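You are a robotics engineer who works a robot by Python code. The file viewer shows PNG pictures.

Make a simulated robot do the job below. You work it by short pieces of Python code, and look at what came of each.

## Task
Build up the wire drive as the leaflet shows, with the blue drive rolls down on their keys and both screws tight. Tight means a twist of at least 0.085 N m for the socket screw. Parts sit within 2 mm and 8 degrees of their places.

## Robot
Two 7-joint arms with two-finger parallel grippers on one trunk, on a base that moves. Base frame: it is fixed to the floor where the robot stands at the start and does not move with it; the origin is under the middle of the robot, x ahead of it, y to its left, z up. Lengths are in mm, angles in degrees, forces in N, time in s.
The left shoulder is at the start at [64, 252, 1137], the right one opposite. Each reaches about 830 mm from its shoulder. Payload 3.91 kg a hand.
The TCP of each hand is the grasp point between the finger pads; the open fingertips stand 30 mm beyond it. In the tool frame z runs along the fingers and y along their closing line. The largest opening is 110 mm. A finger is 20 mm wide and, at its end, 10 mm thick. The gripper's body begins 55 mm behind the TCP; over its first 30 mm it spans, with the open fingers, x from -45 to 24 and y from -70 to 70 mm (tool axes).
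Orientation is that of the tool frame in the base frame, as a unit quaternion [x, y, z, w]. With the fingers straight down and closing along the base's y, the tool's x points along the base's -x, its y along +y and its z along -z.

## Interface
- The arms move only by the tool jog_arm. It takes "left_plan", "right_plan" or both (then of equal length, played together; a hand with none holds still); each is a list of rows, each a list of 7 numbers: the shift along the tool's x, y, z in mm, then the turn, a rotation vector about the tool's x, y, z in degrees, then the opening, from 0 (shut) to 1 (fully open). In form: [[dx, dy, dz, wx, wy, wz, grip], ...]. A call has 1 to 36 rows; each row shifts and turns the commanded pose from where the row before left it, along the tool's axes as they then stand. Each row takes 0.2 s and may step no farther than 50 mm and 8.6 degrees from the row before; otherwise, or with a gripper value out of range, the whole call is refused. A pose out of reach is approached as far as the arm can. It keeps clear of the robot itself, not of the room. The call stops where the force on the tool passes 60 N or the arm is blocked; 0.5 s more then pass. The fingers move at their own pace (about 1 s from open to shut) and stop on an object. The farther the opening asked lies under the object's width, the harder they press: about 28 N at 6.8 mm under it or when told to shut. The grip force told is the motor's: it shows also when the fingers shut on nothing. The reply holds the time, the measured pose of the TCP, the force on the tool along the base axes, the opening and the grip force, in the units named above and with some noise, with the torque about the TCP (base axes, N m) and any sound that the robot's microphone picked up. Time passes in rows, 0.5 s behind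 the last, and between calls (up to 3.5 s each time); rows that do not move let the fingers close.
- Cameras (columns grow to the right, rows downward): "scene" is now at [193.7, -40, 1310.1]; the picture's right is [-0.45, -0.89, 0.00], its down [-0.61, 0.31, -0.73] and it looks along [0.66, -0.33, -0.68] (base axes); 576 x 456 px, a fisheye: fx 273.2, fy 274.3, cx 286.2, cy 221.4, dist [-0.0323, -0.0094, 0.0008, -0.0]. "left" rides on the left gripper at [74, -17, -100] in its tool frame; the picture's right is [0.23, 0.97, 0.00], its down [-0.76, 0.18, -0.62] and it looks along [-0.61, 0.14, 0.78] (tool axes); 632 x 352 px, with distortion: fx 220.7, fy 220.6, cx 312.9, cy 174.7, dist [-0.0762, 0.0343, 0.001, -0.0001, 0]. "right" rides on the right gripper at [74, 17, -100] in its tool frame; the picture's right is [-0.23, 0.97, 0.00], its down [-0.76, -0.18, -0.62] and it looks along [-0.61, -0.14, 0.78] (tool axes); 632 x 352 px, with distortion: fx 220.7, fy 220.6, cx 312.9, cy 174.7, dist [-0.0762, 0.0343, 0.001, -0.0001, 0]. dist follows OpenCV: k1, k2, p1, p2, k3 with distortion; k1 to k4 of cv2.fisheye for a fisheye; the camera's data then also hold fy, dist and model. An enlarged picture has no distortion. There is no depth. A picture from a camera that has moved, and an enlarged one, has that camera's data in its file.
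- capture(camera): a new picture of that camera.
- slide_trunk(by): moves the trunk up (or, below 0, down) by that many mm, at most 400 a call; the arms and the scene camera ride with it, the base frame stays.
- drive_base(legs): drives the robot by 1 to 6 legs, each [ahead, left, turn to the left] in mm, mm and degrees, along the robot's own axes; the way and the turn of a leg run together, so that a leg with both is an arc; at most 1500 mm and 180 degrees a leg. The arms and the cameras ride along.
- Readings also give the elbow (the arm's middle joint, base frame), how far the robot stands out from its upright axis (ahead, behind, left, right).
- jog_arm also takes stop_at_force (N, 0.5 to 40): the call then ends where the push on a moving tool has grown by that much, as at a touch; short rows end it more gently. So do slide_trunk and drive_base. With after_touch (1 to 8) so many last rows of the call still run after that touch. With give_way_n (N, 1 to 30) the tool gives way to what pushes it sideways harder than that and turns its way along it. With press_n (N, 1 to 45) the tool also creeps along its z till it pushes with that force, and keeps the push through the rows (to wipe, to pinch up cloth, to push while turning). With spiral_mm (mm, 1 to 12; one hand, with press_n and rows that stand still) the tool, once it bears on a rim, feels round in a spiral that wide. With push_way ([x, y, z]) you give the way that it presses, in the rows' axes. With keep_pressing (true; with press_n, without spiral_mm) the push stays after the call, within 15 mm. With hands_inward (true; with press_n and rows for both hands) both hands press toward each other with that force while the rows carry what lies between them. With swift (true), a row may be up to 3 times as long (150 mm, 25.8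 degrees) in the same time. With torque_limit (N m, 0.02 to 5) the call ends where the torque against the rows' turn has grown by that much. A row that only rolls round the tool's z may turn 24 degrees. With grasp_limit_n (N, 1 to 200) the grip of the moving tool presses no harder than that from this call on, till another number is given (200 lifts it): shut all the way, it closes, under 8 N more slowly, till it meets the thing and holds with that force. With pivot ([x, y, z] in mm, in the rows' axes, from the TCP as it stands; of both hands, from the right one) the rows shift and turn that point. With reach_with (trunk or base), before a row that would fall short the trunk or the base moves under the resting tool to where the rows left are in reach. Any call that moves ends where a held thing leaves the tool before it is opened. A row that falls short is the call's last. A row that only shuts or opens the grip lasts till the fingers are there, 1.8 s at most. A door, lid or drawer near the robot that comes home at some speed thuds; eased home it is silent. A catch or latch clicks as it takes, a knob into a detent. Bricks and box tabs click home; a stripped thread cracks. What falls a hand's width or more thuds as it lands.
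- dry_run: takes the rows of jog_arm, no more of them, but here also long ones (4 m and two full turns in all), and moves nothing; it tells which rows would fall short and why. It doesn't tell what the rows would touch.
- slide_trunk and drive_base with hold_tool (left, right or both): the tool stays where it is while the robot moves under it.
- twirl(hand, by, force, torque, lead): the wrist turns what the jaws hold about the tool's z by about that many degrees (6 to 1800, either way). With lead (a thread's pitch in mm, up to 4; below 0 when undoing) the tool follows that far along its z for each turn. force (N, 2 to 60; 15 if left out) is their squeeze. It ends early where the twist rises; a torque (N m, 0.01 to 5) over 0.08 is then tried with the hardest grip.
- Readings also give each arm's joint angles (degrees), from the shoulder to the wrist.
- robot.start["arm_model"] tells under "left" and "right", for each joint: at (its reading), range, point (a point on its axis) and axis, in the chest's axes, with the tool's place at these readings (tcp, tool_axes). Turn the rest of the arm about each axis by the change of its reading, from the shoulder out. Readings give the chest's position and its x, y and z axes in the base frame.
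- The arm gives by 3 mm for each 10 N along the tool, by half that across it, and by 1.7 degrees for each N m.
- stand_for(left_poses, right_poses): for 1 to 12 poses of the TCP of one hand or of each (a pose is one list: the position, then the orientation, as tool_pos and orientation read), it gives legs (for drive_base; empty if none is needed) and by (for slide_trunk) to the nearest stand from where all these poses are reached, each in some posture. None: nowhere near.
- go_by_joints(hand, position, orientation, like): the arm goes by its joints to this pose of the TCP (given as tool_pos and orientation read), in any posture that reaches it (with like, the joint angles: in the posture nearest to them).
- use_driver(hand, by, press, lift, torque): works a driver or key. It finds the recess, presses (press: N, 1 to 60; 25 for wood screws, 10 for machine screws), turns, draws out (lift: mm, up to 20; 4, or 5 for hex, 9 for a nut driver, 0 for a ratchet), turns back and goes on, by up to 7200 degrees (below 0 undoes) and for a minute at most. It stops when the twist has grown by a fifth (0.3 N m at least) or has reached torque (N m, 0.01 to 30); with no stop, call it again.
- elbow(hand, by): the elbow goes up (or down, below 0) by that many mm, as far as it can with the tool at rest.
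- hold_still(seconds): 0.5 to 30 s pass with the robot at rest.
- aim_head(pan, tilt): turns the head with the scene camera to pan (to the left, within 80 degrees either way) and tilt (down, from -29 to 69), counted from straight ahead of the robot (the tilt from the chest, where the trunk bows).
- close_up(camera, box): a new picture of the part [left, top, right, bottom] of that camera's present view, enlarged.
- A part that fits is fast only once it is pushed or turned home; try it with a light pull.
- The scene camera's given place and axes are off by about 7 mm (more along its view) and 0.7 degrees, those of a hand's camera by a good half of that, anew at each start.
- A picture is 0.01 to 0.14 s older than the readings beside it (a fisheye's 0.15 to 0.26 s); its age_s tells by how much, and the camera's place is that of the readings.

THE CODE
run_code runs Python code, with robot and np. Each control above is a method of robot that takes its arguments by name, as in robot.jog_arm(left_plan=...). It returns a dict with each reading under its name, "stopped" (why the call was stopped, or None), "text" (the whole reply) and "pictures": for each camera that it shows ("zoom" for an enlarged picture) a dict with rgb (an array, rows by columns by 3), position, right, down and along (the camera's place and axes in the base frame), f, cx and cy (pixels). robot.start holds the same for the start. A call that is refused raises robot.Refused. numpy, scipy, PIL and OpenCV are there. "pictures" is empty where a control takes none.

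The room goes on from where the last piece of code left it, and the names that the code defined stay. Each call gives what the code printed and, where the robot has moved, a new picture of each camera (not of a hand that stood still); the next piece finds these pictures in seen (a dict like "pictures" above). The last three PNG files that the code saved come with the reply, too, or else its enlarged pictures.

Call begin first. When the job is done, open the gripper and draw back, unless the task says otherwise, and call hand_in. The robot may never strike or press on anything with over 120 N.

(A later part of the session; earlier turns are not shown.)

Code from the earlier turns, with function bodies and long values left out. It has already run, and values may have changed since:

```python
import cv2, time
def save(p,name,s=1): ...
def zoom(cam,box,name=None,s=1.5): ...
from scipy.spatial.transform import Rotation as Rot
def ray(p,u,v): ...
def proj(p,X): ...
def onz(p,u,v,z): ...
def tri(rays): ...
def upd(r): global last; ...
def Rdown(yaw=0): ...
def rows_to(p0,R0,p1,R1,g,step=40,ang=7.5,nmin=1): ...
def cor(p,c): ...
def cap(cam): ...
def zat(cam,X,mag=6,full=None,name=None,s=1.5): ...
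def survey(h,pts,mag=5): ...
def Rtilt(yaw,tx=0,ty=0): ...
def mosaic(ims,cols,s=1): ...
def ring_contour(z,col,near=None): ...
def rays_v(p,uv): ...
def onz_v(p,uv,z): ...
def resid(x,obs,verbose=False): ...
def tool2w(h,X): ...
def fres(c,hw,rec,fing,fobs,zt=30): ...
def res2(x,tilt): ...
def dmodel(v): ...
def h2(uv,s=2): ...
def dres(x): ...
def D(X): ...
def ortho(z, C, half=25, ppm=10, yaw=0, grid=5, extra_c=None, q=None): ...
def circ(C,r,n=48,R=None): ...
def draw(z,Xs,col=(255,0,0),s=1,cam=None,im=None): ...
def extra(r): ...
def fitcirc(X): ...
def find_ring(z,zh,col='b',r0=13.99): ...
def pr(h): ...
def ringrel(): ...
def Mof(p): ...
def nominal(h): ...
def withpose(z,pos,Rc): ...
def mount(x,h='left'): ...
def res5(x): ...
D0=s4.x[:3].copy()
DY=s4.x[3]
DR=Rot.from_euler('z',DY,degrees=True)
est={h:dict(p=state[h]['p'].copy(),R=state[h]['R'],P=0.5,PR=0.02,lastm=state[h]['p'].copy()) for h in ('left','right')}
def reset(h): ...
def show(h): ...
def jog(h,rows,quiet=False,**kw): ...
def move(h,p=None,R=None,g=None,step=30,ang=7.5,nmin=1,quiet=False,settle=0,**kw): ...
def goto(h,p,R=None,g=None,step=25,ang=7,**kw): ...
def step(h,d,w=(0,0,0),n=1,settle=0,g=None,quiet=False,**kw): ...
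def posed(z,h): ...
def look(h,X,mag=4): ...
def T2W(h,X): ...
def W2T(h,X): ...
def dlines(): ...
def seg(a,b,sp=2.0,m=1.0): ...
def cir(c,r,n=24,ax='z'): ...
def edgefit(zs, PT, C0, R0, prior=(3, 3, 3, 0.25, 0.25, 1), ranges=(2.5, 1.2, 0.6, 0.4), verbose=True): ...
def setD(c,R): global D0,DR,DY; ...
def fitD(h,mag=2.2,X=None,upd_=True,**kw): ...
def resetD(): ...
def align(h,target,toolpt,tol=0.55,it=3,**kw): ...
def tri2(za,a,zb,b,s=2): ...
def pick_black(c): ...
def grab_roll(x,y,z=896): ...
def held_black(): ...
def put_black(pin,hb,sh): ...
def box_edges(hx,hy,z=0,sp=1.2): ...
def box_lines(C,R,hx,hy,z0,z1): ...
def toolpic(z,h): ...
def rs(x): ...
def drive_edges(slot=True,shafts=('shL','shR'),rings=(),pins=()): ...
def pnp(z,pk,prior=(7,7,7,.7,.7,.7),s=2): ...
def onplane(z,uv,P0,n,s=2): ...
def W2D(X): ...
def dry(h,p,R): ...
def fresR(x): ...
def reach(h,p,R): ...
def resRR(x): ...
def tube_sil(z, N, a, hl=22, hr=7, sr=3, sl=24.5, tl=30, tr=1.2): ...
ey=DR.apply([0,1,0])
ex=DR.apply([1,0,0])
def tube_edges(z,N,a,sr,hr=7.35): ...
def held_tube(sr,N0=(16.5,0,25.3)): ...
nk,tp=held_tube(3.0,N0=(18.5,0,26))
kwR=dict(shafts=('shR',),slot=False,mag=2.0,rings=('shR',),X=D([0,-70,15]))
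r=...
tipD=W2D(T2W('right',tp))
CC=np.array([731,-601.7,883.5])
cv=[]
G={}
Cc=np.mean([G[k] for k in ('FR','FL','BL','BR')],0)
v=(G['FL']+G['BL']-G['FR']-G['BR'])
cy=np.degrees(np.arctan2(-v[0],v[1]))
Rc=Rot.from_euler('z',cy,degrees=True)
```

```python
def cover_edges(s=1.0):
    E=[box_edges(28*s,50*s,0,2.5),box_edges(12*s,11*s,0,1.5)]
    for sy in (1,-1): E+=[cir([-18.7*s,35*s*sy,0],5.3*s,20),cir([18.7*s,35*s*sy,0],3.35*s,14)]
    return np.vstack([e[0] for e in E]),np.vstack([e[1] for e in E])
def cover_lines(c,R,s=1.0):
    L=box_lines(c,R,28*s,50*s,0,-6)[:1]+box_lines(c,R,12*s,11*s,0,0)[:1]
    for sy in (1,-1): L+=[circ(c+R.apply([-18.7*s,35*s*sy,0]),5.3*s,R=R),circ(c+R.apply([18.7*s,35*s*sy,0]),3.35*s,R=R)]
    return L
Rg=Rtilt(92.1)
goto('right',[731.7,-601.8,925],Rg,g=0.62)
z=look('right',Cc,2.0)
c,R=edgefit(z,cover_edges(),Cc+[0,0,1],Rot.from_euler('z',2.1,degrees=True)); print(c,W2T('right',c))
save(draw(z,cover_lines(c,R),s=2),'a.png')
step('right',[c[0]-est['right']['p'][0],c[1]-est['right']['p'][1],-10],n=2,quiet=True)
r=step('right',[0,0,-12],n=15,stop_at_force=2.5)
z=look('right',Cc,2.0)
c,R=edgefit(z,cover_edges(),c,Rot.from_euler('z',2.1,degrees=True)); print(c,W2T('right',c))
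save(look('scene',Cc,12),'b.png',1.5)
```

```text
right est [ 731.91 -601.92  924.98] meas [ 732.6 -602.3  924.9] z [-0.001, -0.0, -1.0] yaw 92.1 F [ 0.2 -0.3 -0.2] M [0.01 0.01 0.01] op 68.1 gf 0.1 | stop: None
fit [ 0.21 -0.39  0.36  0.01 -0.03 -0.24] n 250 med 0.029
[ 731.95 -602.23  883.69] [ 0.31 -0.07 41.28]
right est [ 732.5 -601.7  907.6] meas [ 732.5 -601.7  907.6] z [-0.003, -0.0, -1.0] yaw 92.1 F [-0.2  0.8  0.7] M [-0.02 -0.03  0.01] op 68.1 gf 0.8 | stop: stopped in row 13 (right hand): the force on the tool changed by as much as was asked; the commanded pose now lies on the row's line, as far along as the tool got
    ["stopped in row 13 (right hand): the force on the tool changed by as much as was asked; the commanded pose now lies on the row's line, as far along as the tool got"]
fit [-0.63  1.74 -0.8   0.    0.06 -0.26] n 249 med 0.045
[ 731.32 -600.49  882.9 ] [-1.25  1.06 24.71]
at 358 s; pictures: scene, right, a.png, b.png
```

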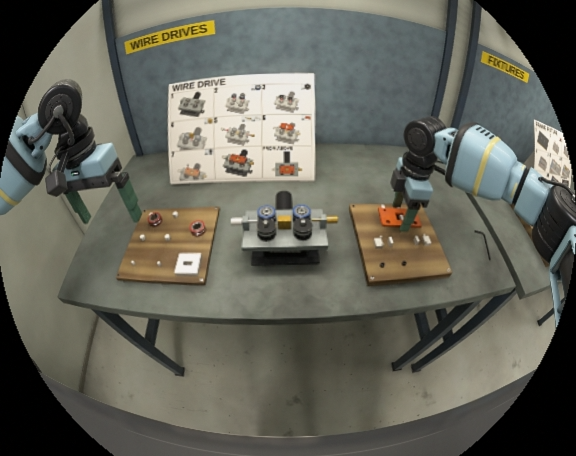

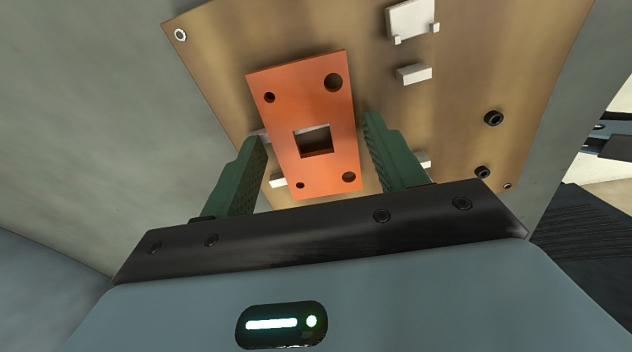

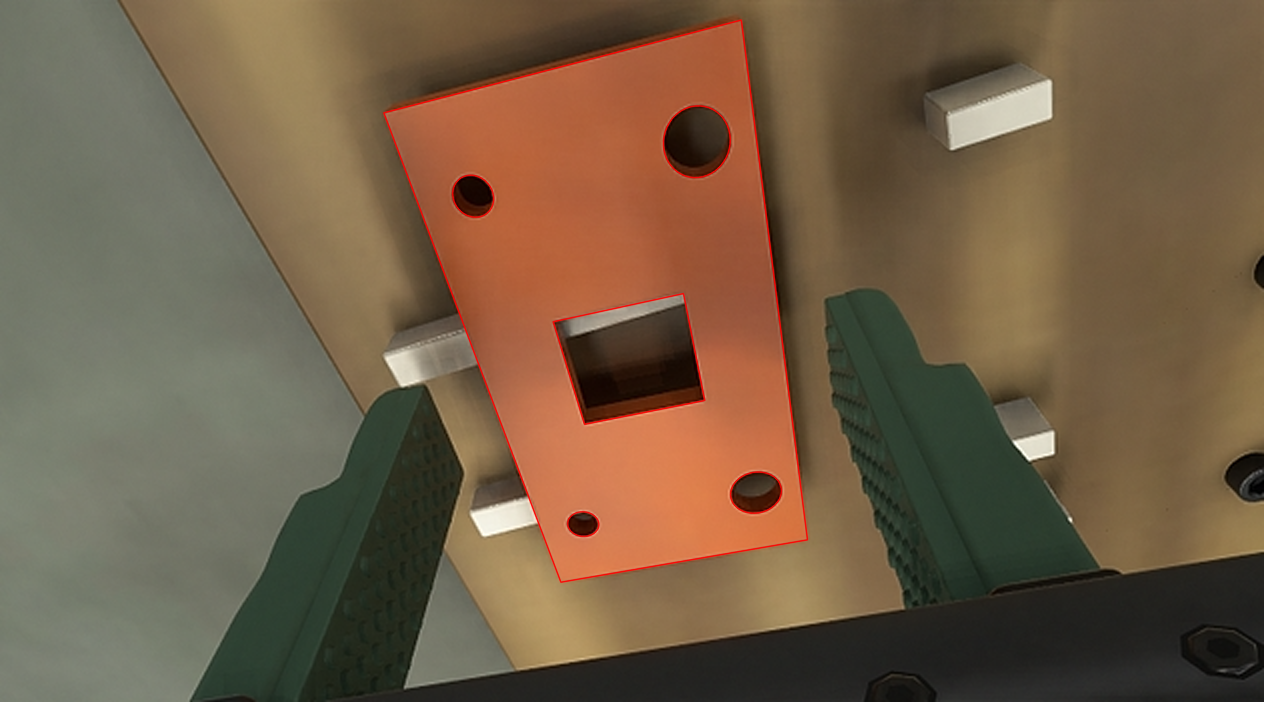

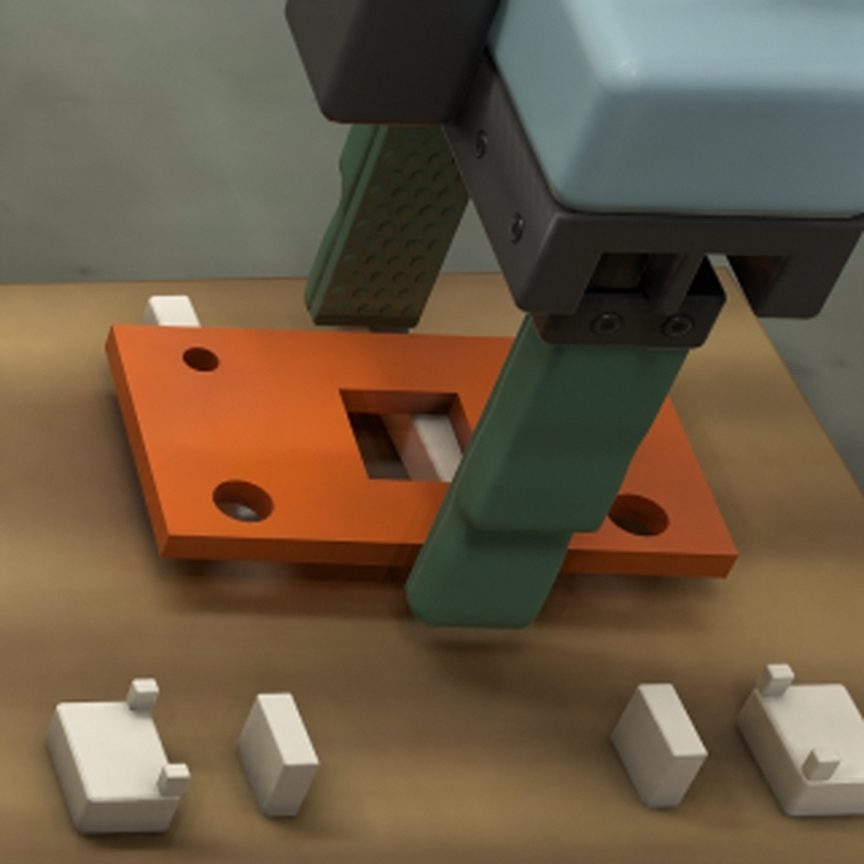

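```python
step('right',[-1.0,1.0,0.5],settle=1)
jog('right',[[0,0,0,0,0,0,0.0]]*3)
r=step('right',[0,0,15],n=8,stop_at_force=6,settle=2)
def held_cover(c0=(0,0,25)):
    z=look('right',T2W('right',[0,0,25]),2.0)
    R0=est['right']['R']*Rot.from_matrix([[0,-1,0],[-1,0,0],[0,0,-1]])
    c,R=edgefit(z,cover_edges(),T2W('right',c0),R0,prior=(3,3,3,2,2,2))
    save(draw(z,cover_lines(c,R),s=2),'a.png')
    ct=W2T('right',c); Rt=est['right']['R'].inv()*R; print(ct,np.degrees((R*R0.inv()).as_rotvec())); return ct,Rt
ct,Rt=held_cover()
```

```text
right est [ 730.9  -602.26  907.8 ] meas [ 730.3 -603.8  907.5] z [-0.003, -0.0, -1.0] yaw 92.1 F [-0.3 -0.6  0.8] M [-0.03  0.   -0.01] op 68.1 gf 0.0 | stop: None
right est [ 730.63 -602.64  907.73] meas [ 730.1 -603.4  907.6] z [-0.001, -0.001, -1.0] yaw 92.1 F [ 0.03 -0.27  0.25] M [-0.02  0.    0.  ] op 55.4 gf 28.2 | stop: None
right est [ 730.62 -602.05  923.2 ] meas [ 730.6 -600.4  924.5] z [-0.0, -0.001, -1.0] yaw 92.1 F [ 0.16 -0.2  -0.92] M [0.01 0.   0.  ] op 55.4 gf 28.1 | stop: None
fit [ 0.02  1.03  0.1   0.03 -0.21 -0.05] n 244 med 0.046
[-1.03 -0.06 24.9 ] [ 0.03 -0.21 -0.05]
at 361 s; pictures: scene, right, a.png
```

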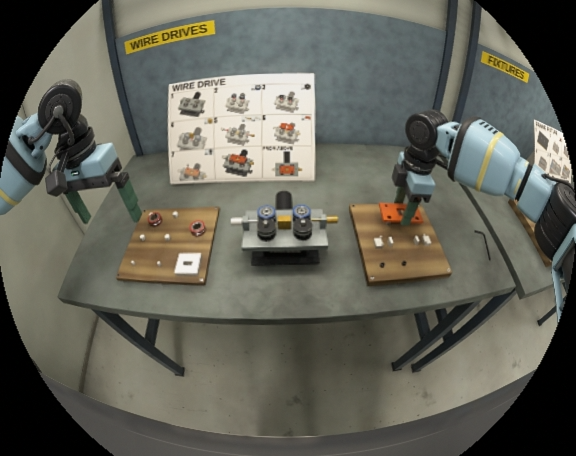

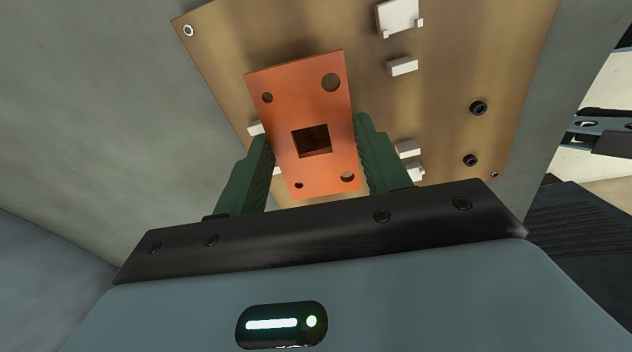

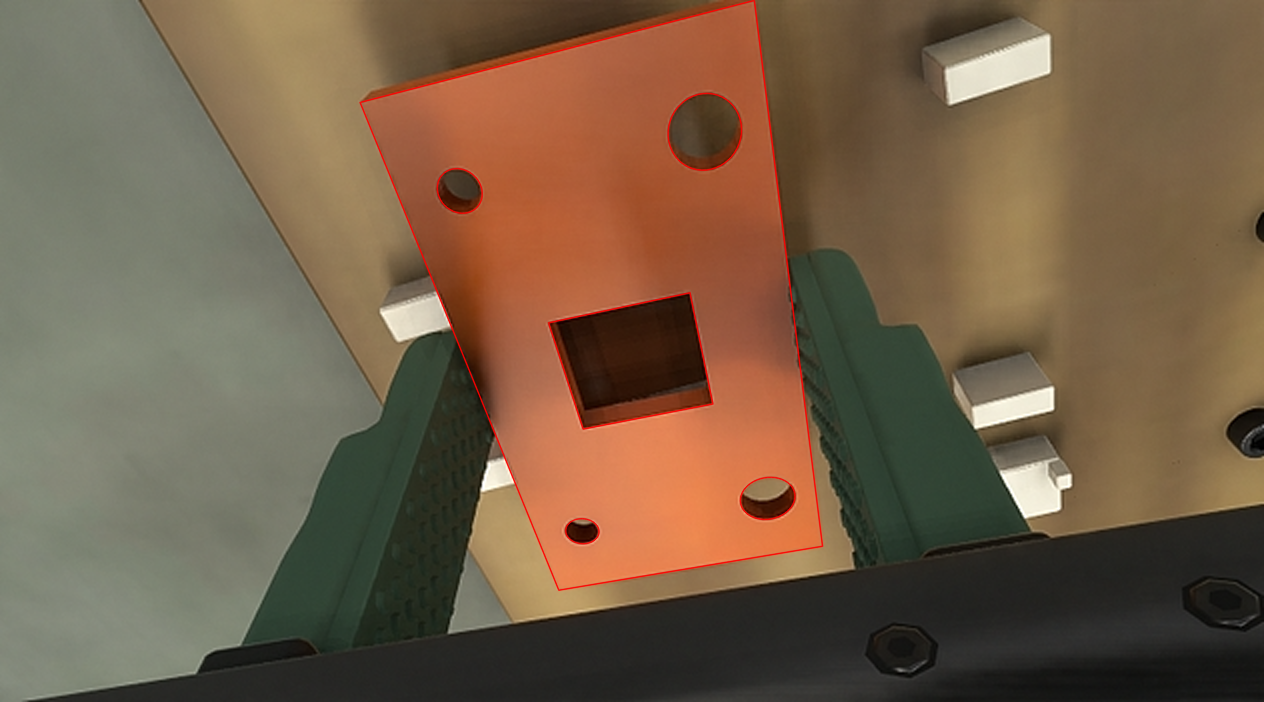

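```python
resetD()
move('right',[725,-595,1020],quiet=True)
Rp=Rtilt(96.45)
P=D([0,0,34.9+5.5+15])-Rp.apply(ct)
assert reach('right',[P[0],P[1],1020],Rp); move('right',[P[0],P[1],1020],Rp,step=20,quiet=True)
goto('right',P,Rp)
def fitD_masked(h,occl,mag=1.8,X=(0,-10,15),rings=('shR',),shafts=(),pins=()):
    z=look(h,D(X),mag); P,T=drive_edges(slot=False,shafts=shafts,rings=rings,pins=pins)
    uv=proj(z,D0+DR.apply(P)); keep=np.ones(len(P),bool)
    for poly in occl:
        hull=cv2.convexHull(proj(z,poly).astype(np.float32))
        keep&=np.array([cv2.pointPolygonTest(hull,(float(u),float(v)),True)<-4 for u,v in uv])
    c,R=edgefit(z,(P[keep],T[keep]),D0,Rot.from_euler('z',DY,degrees=True),ranges=(2,1.2,0.6,0.4)); setD(c,R); print('drive',c,DY)
    return z
def cover_now():
    c=T2W('right',ct); R=est['right']['R']*Rt; return c,R
def cover_check():
    c,R=cover_now(); z=fitD_masked('right',[np.vstack(box_lines(c,R,28,50,0,-5.5))])
    print('cover in drive frame',W2D(c),np.degrees((DR.inv()*R).as_rotvec()))
    save(draw(z,dlines()[:1]+dlines()[2:],s=2),'a.png'); return W2D(c)
cover_check()
```

```text
right est [ 653.59 -339.61  991.87] meas [ 654.1 -340.2  993.1] z [0.001, 0.002, -1.0] yaw 96.6 F [ 0.1  0.6 -0.2] M [ 0.   -0.02  0.02] op 55.4 gf 28.4 | stop: None
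fit [ 0.31 -1.9  -1.01  0.45  0.67 -0.  ] n 69 med 0.051
drive [ 653.61 -340.2   909.99] 6.450264773359359
cover in drive frame [-0.47  2.18 56.97] [-0.38 -0.9   0.06]
at 367 s; pictures: scene, right, a.png
```

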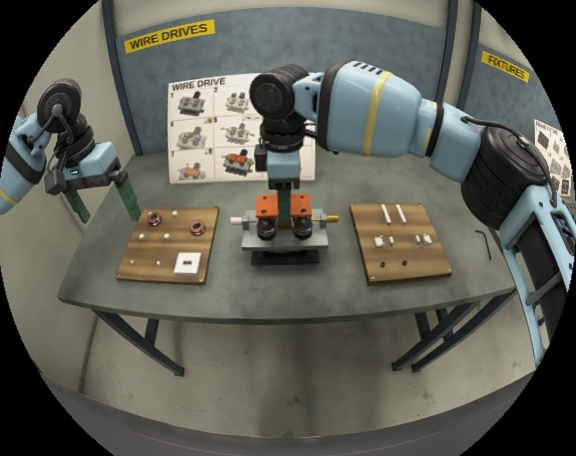

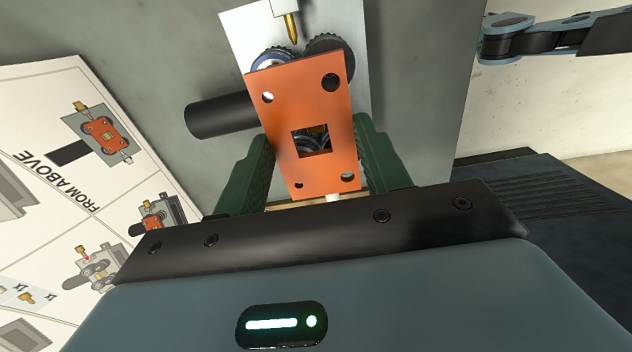

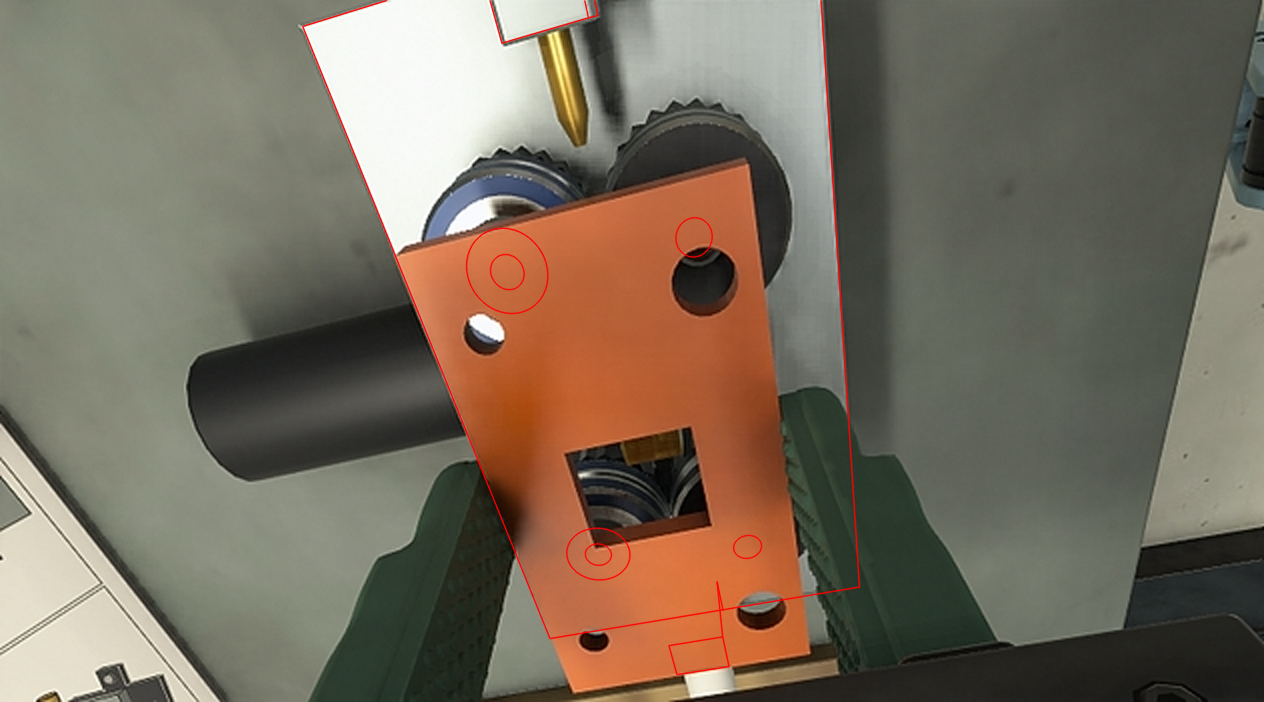

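```python
c,R=cover_now(); step('right',D([0,0,43.5])-c,n=4,settle=1,stop_at_force=4)
cover_check()
c,R=cover_now()
z=look('right',D('pinR'),6); save(draw(z,[circ(D('pinR'),3.3),circ(c+R.apply([-18.7,-35,0]),5.3),circ(c+R.apply([-18.7,-35,-5.5]),5.3)],s=1.5),'b.png')
save(look('scene',D([0,0,30]),9),'c.png',1.8)
```

```text
right est [ 653.88 -340.9   978.38] meas [ 653.1 -338.8  978.4] z [0.002, 0.003, -1.0] yaw 96.6 F [ 0.8  0.2 -1.7] M [0.01 0.02 0.01] op 55.4 gf 27.8 | stop: None
fit [-0.4  -0.32  0.05  0.06  0.02  0.16] n 117 med 0.065
drive [ 653.2  -340.52  910.04] 6.612451040458157
cover in drive frame [ 0.74  0.69 43.45] [ 0.11 -0.35 -0.05]
at 368 s; pictures: scene, right, a.png, b.png, c.png
```

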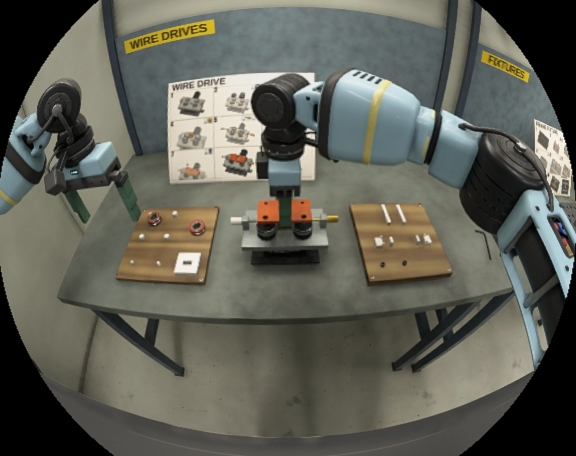

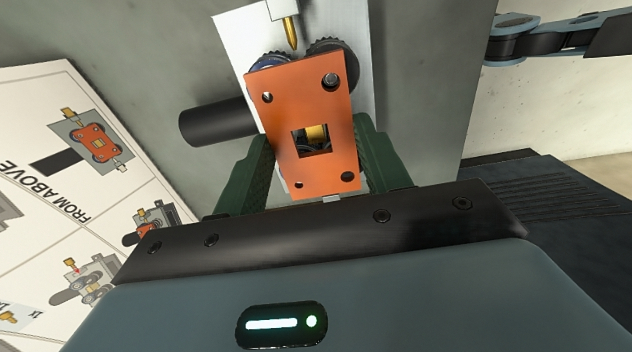

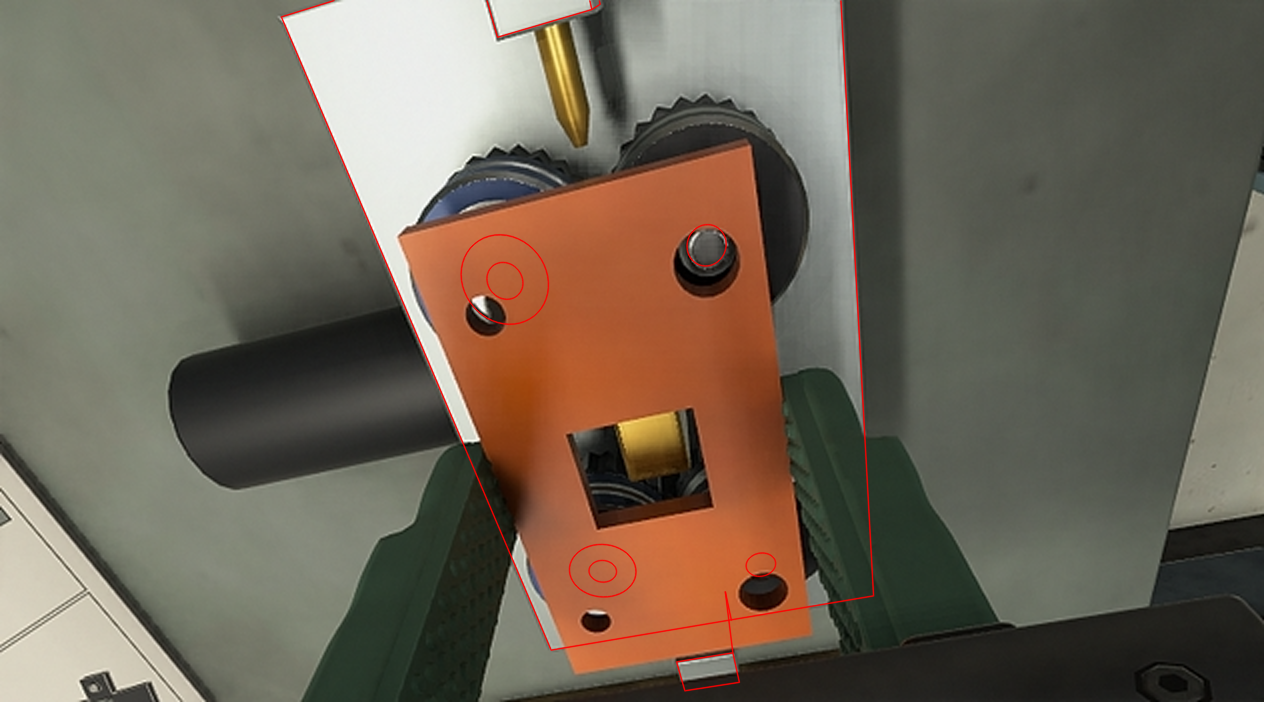

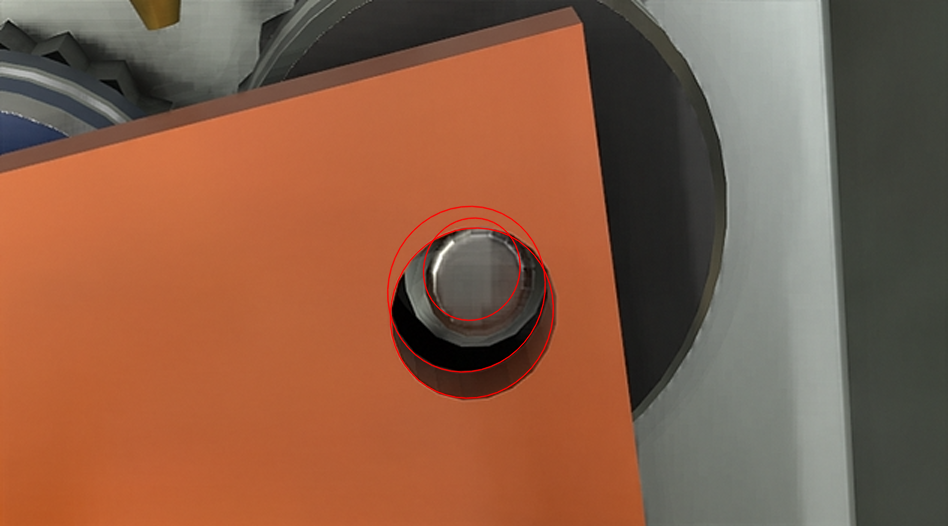

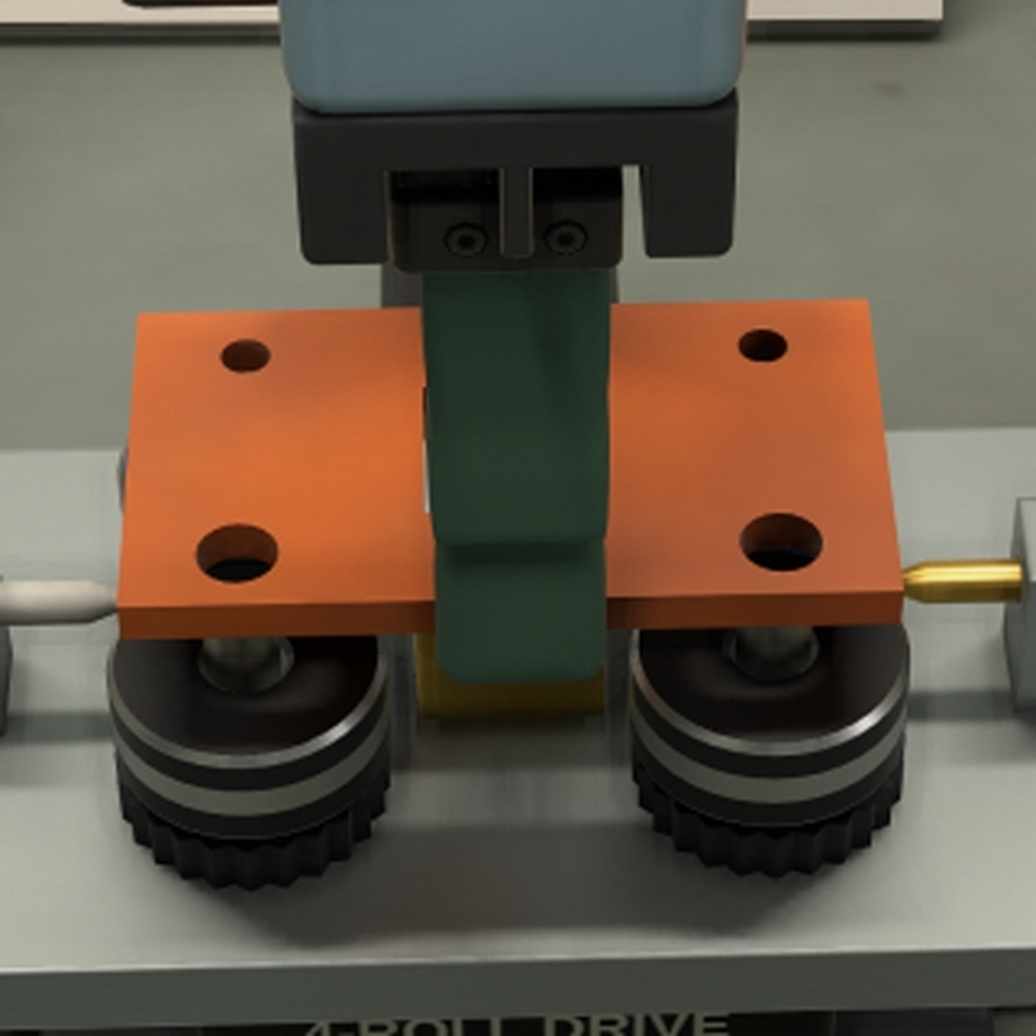

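```python
r=step('right',-0.6*ex+[0,0,-7],n=8,stop_at_force=4,settle=2)
if not r['stopped']:
    r=step('right',[0,0,-7],n=8,stop_at_force=6,settle=2)
cover_check()
save(look('scene',D([0,0,30]),9),'c.png',1.8)
```

```text
right est [ 652.99 -340.65  971.17] meas [ 651.9 -339.5  970.4] z [0.002, 0.004, -1.0] yaw 96.6 F [ 0.17  0.17 -0.47] M [0.   0.03 0.01] op 55.4 gf 27.6 | stop: None
right est [ 654.7 -338.6  967. ] meas [ 654.7 -338.6  967. ] z [0.006, 0.0, -1.0] yaw 96.5 F [0.5 0.2 0.4] M [ 0.01 -0.03  0.  ] op 55.4 gf 27.6 | stop: stopped in row 9 (right hand): the force on the tool changed by as much as was asked; the commanded pose now lies on the row's line, as far along as the tool got
    ["stopped in row 9 (right hand): the force on the tool changed by as much as was asked; the commanded pose now lies on the row's line, as far along as the tool got"]
fit [ 2.05 -1.98  0.07  0.01 -0.03 -0.08] n 91 med 0.068
drive [ 655.25 -342.49  910.11] 6.533267074778895
cover in drive frame [ 0.12  4.96 31.99] [-0.   -0.51 -0.09]
at 373 s; pictures: scene, right, a.png, c.png
```

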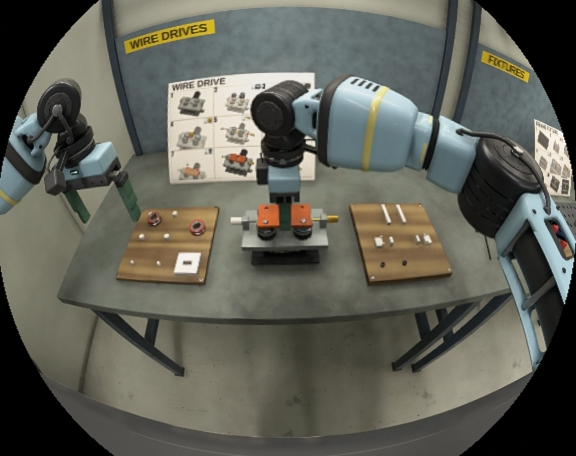

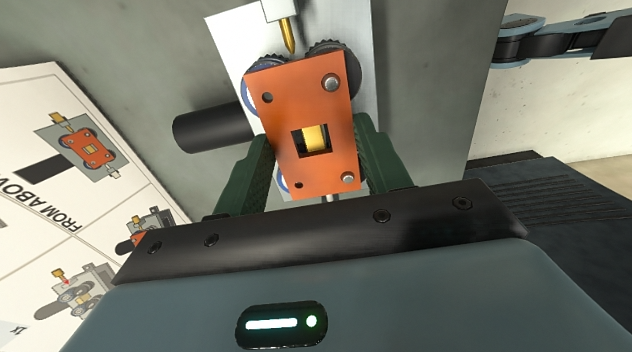

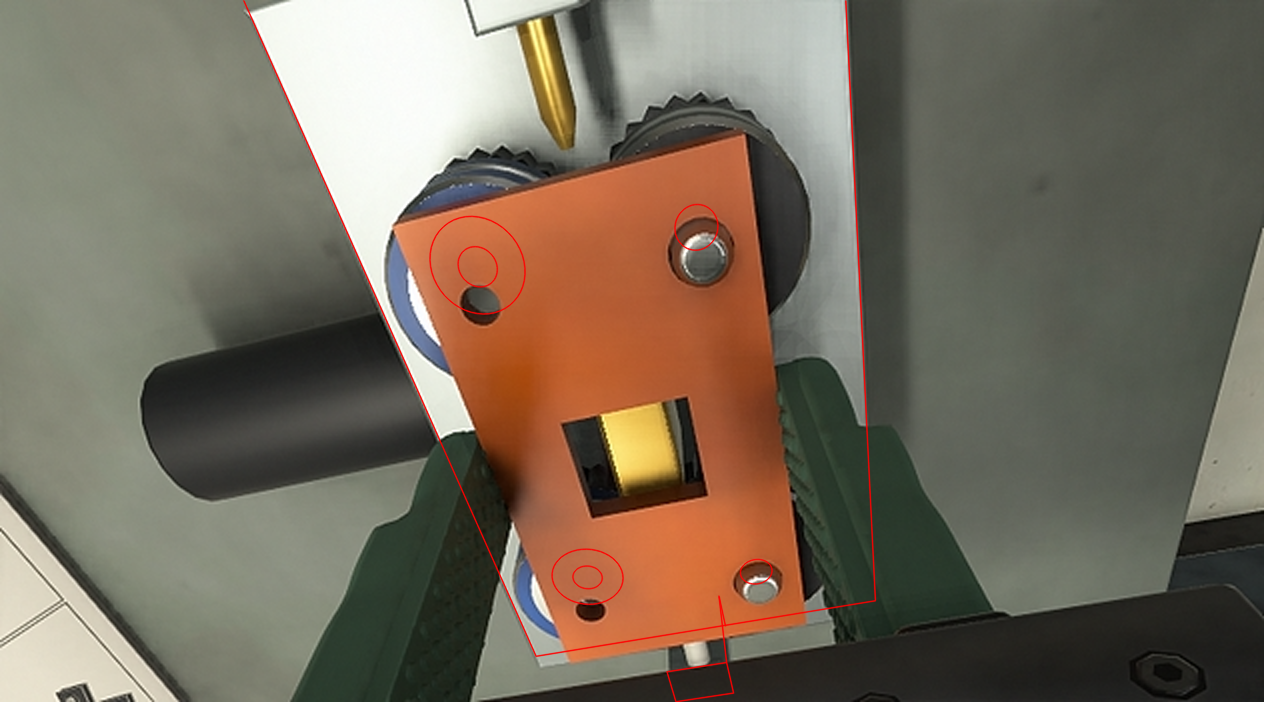

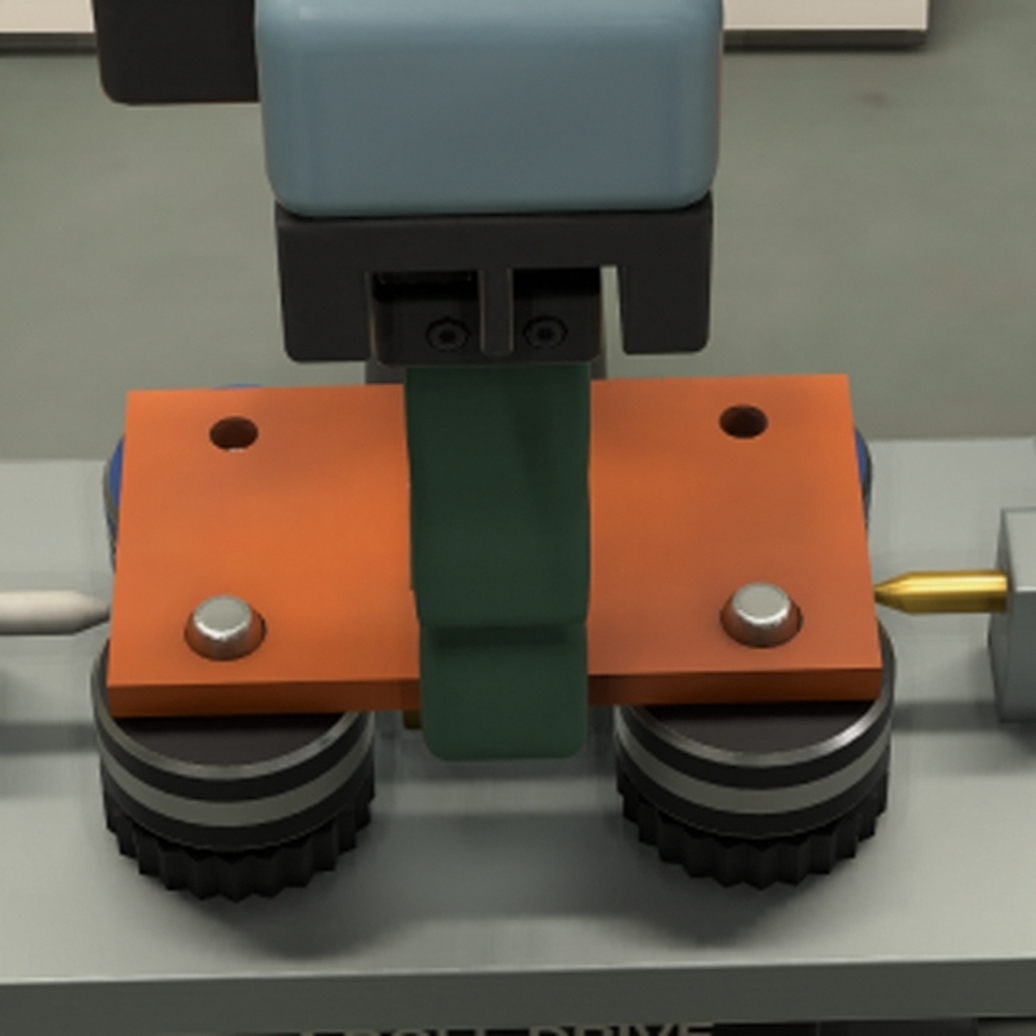

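```python
jog('right',[[0,0,0,0,0,0,0.6]]*2,quiet=True)
step('right',[0,0,25],n=4,stop_at_force=5)
resetD()
move('right',[665,-338,1000],Rtilt(6.45),quiet=True)
goto('right',[705,-340,985],Rtilt(6.45),g=1.0)
z=look('right',D([0,0,30]),1.8)
c,R=edgefit(z,cover_edges(),D([0,0,32.1]),DR,prior=(3,3,3,.3,.3,1),ranges=(3,1.5,0.8,0.4)); print(c)
save(draw(z,cover_lines(c,R),s=2),'a.png')
ims=[]
for sy in (1,-1):
    X=c+R.apply([18.7,35*sy,0]); zz=look('right',X,6); ims.append(draw(zz,[circ(X+[0,0,-5.5],3.35)]))
save(mosaic(ims,2),'b.png')
```

```text
right est [ 653.99 -338.34  991.8 ] meas [ 653.3 -338.1  991.6] z [0.006, 0.0, -1.0] yaw 96.5 F [ 0.  -0.6 -0.1] M [ 0.   -0.03 -0.01] op 66.4 gf 0.1 | stop: None
right est [ 704.94 -339.81  985.09] meas [ 704.8 -339.4  985.3] z [-0.001, -0.002, -1.0] yaw 6.4 F [-1.2  0.9  0.3] M [-0.02  0.01  0.01] op 110.0 gf 0.0 | stop: None
fit [ 0.7  -0.18 -0.56  0.18 -1.05 -0.24] n 202 med 0.046
[ 654.   -338.48  942.54]
at 379 s; pictures: scene, right, a.png, b.png
```

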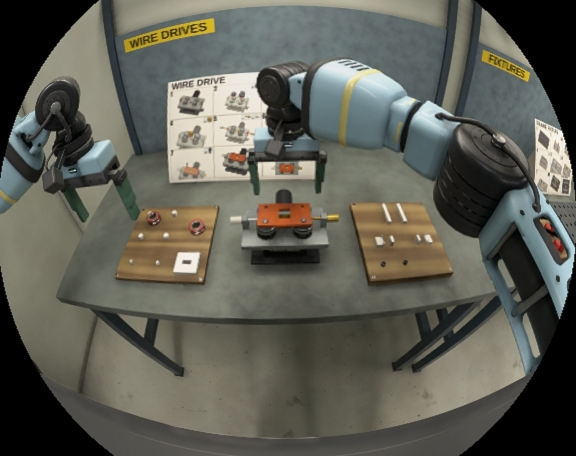

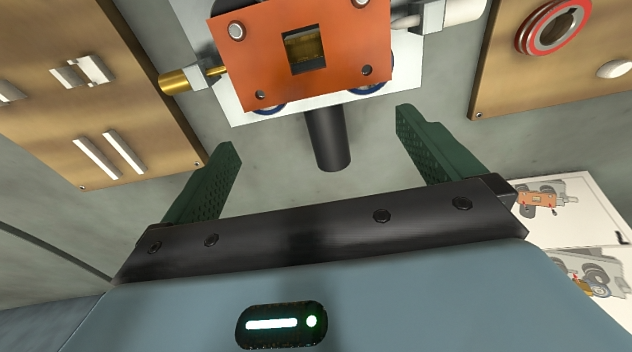

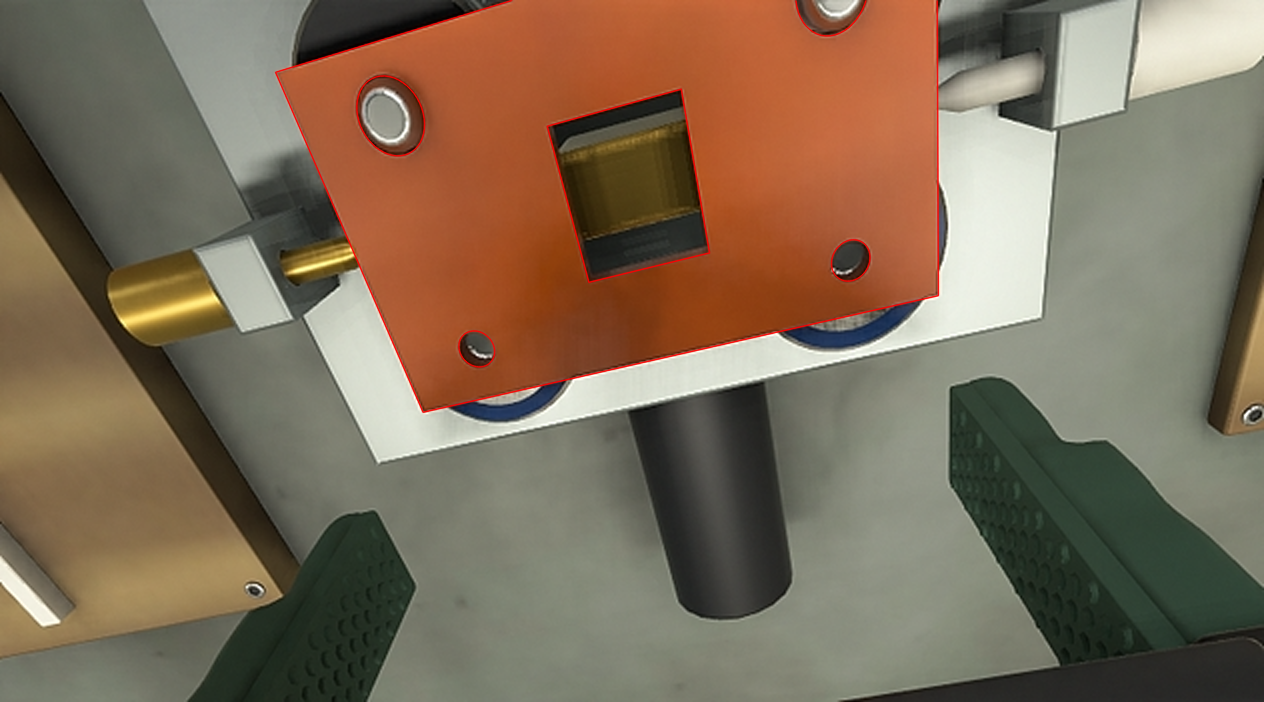

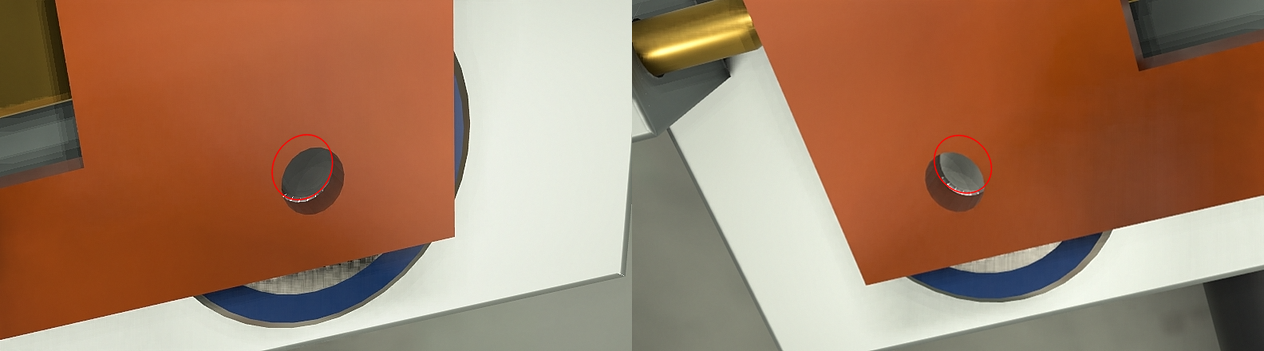

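```python
move('right',[680,-400,1020],quiet=True)
move('right',[620,-565,1000],quiet=True)
sv=[]
for p,R in [([650,-565,940],Rtilt(6.45)),([580,-565,930],Rtilt(6.45))]:
    assert reach('right',p,R); goto('right',p,R,g=1.0)
    sv.append(look('right',[603,-565,872],3.0))
save(sv[0],'a.png',2); save(sv[1],'b.png',2)
```

```text
right est [ 650.1  -565.29  939.84] meas [ 650.3 -565.9  939.5] z [-0.001, -0.001, -1.0] yaw 6.4 F [ 0.   0.6 -0.1] M [ 0.02 -0.01  0.02] op 110.0 gf 0.0 | stop: None
right est [ 579.81 -565.05  929.92] meas [ 579.3 -565.2  929.7] z [0.002, -0.001, -1.0] yaw 6.5 F [0.5 0.3 0.1] M [-0.01 -0.01 -0.02] op 110.0 gf 0.1 | stop: None
at 385 s; pictures: scene, right, a.png, b.png
```

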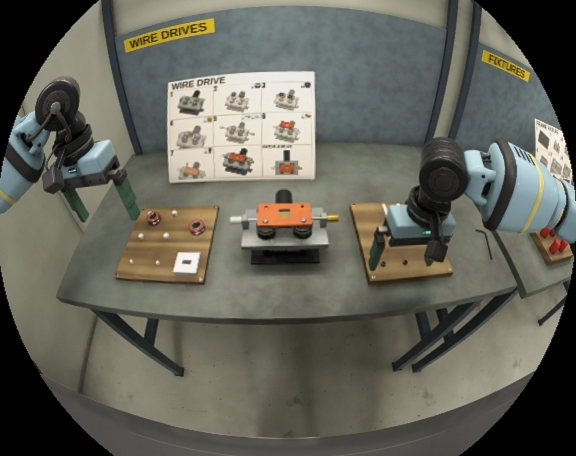

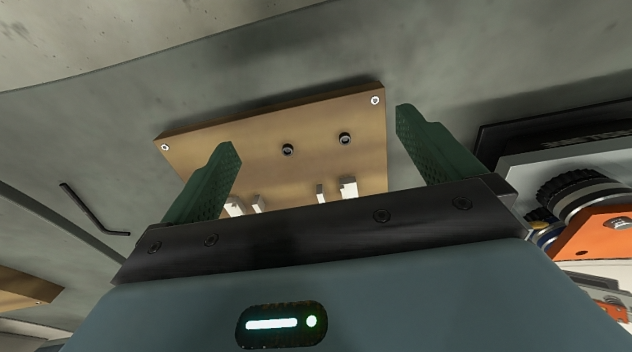

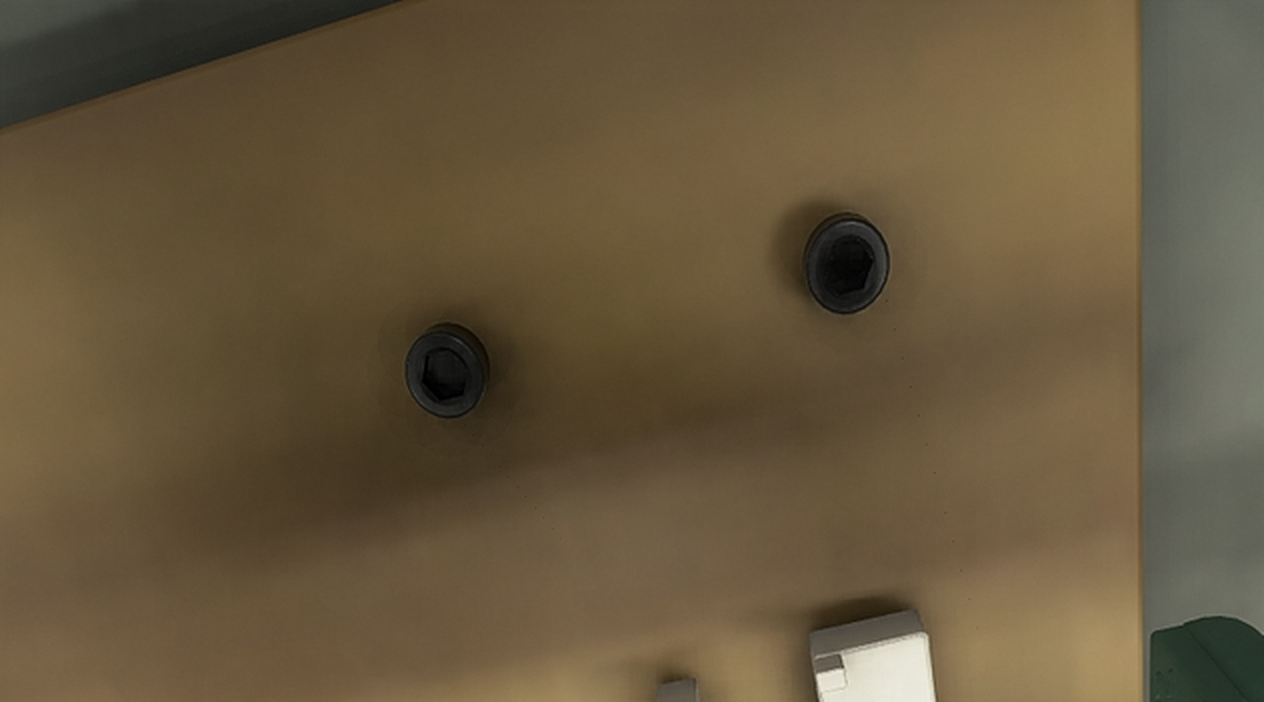

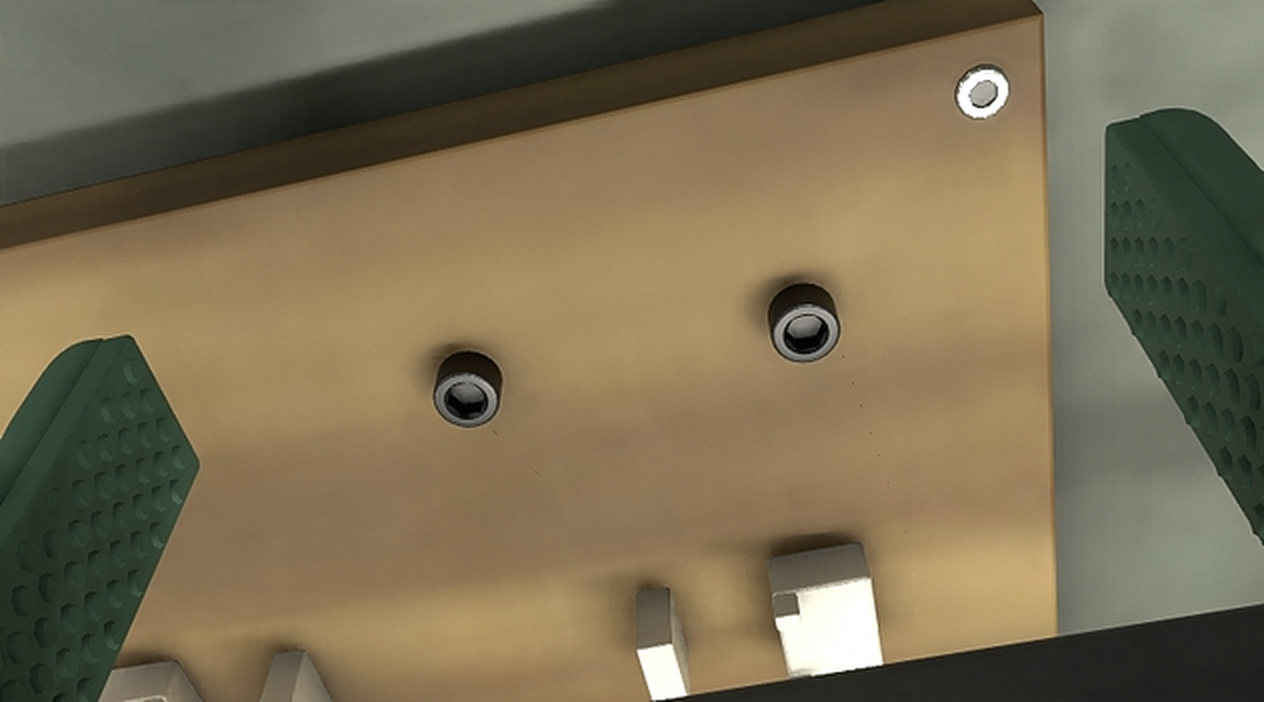

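```python
SR=tri2(sv[0],(445,374),sv[1],(467,399)); SL=tri2(sv[0],(848,266),sv[1],(805,333)); print(SR,SL); SR=SR[0]; SL=SL[0]
def head_lines(c,R=None,r=5,h=6): 
    R=Rot.identity() if R is None else R
    return [circ(c,r,R=R),circ(c+R.apply([0,0,-h]),r,R=R)]
def straddle(S,R=Rtilt(6.45)):
    goto('right',[S[0],S[1],S[2]+30+6],R,g=0.2)
    r=step('right',[0,0,-15],n=15,stop_at_force=2.5)
    z=look('right',T2W('right',[0,0,26]),6)
    save(draw(z,head_lines(T2W('right',[0,0,24])),s=2),'a.png'); return z
move('right',[SL[0],SL[1],930],Rtilt(6.45),g=0.2,quiet=True)
z=straddle(SL)
```

```text
(array([ 606.64, -589.26,  873.09]), [0.35, 0.35]) (array([ 600.73, -539.76,  873.89]), [0.47, 0.47])
right est [ 600.55 -539.73  910.06] meas [ 599.8 -539.6  910.8] z [0.0, -0.001, -1.0] yaw 6.4 F [-0.2  0.1  0.3] M [ 0.06  0.02 -0.02] op 21.6 gf 0.1 | stop: None
right est [ 601.5 -541.   898.1] meas [ 601.5 -541.   898.1] z [0.0, -0.002, -1.0] yaw 6.3 F [ 0.1 -0.7  0.1] M [ 0.02 -0.02  0.01] op 21.6 gf 0.1 | stop: stopped in row 15 (right hand): the force on the tool changed by as much as was asked; the commanded pose now lies on the row's line, as far along as the tool got
    ["stopped in row 15 (right hand): the force on the tool changed by as much as was asked; the commanded pose now lies on the row's line, as far along as the tool got"]
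at 391 s; pictures: scene, right, a.png
```

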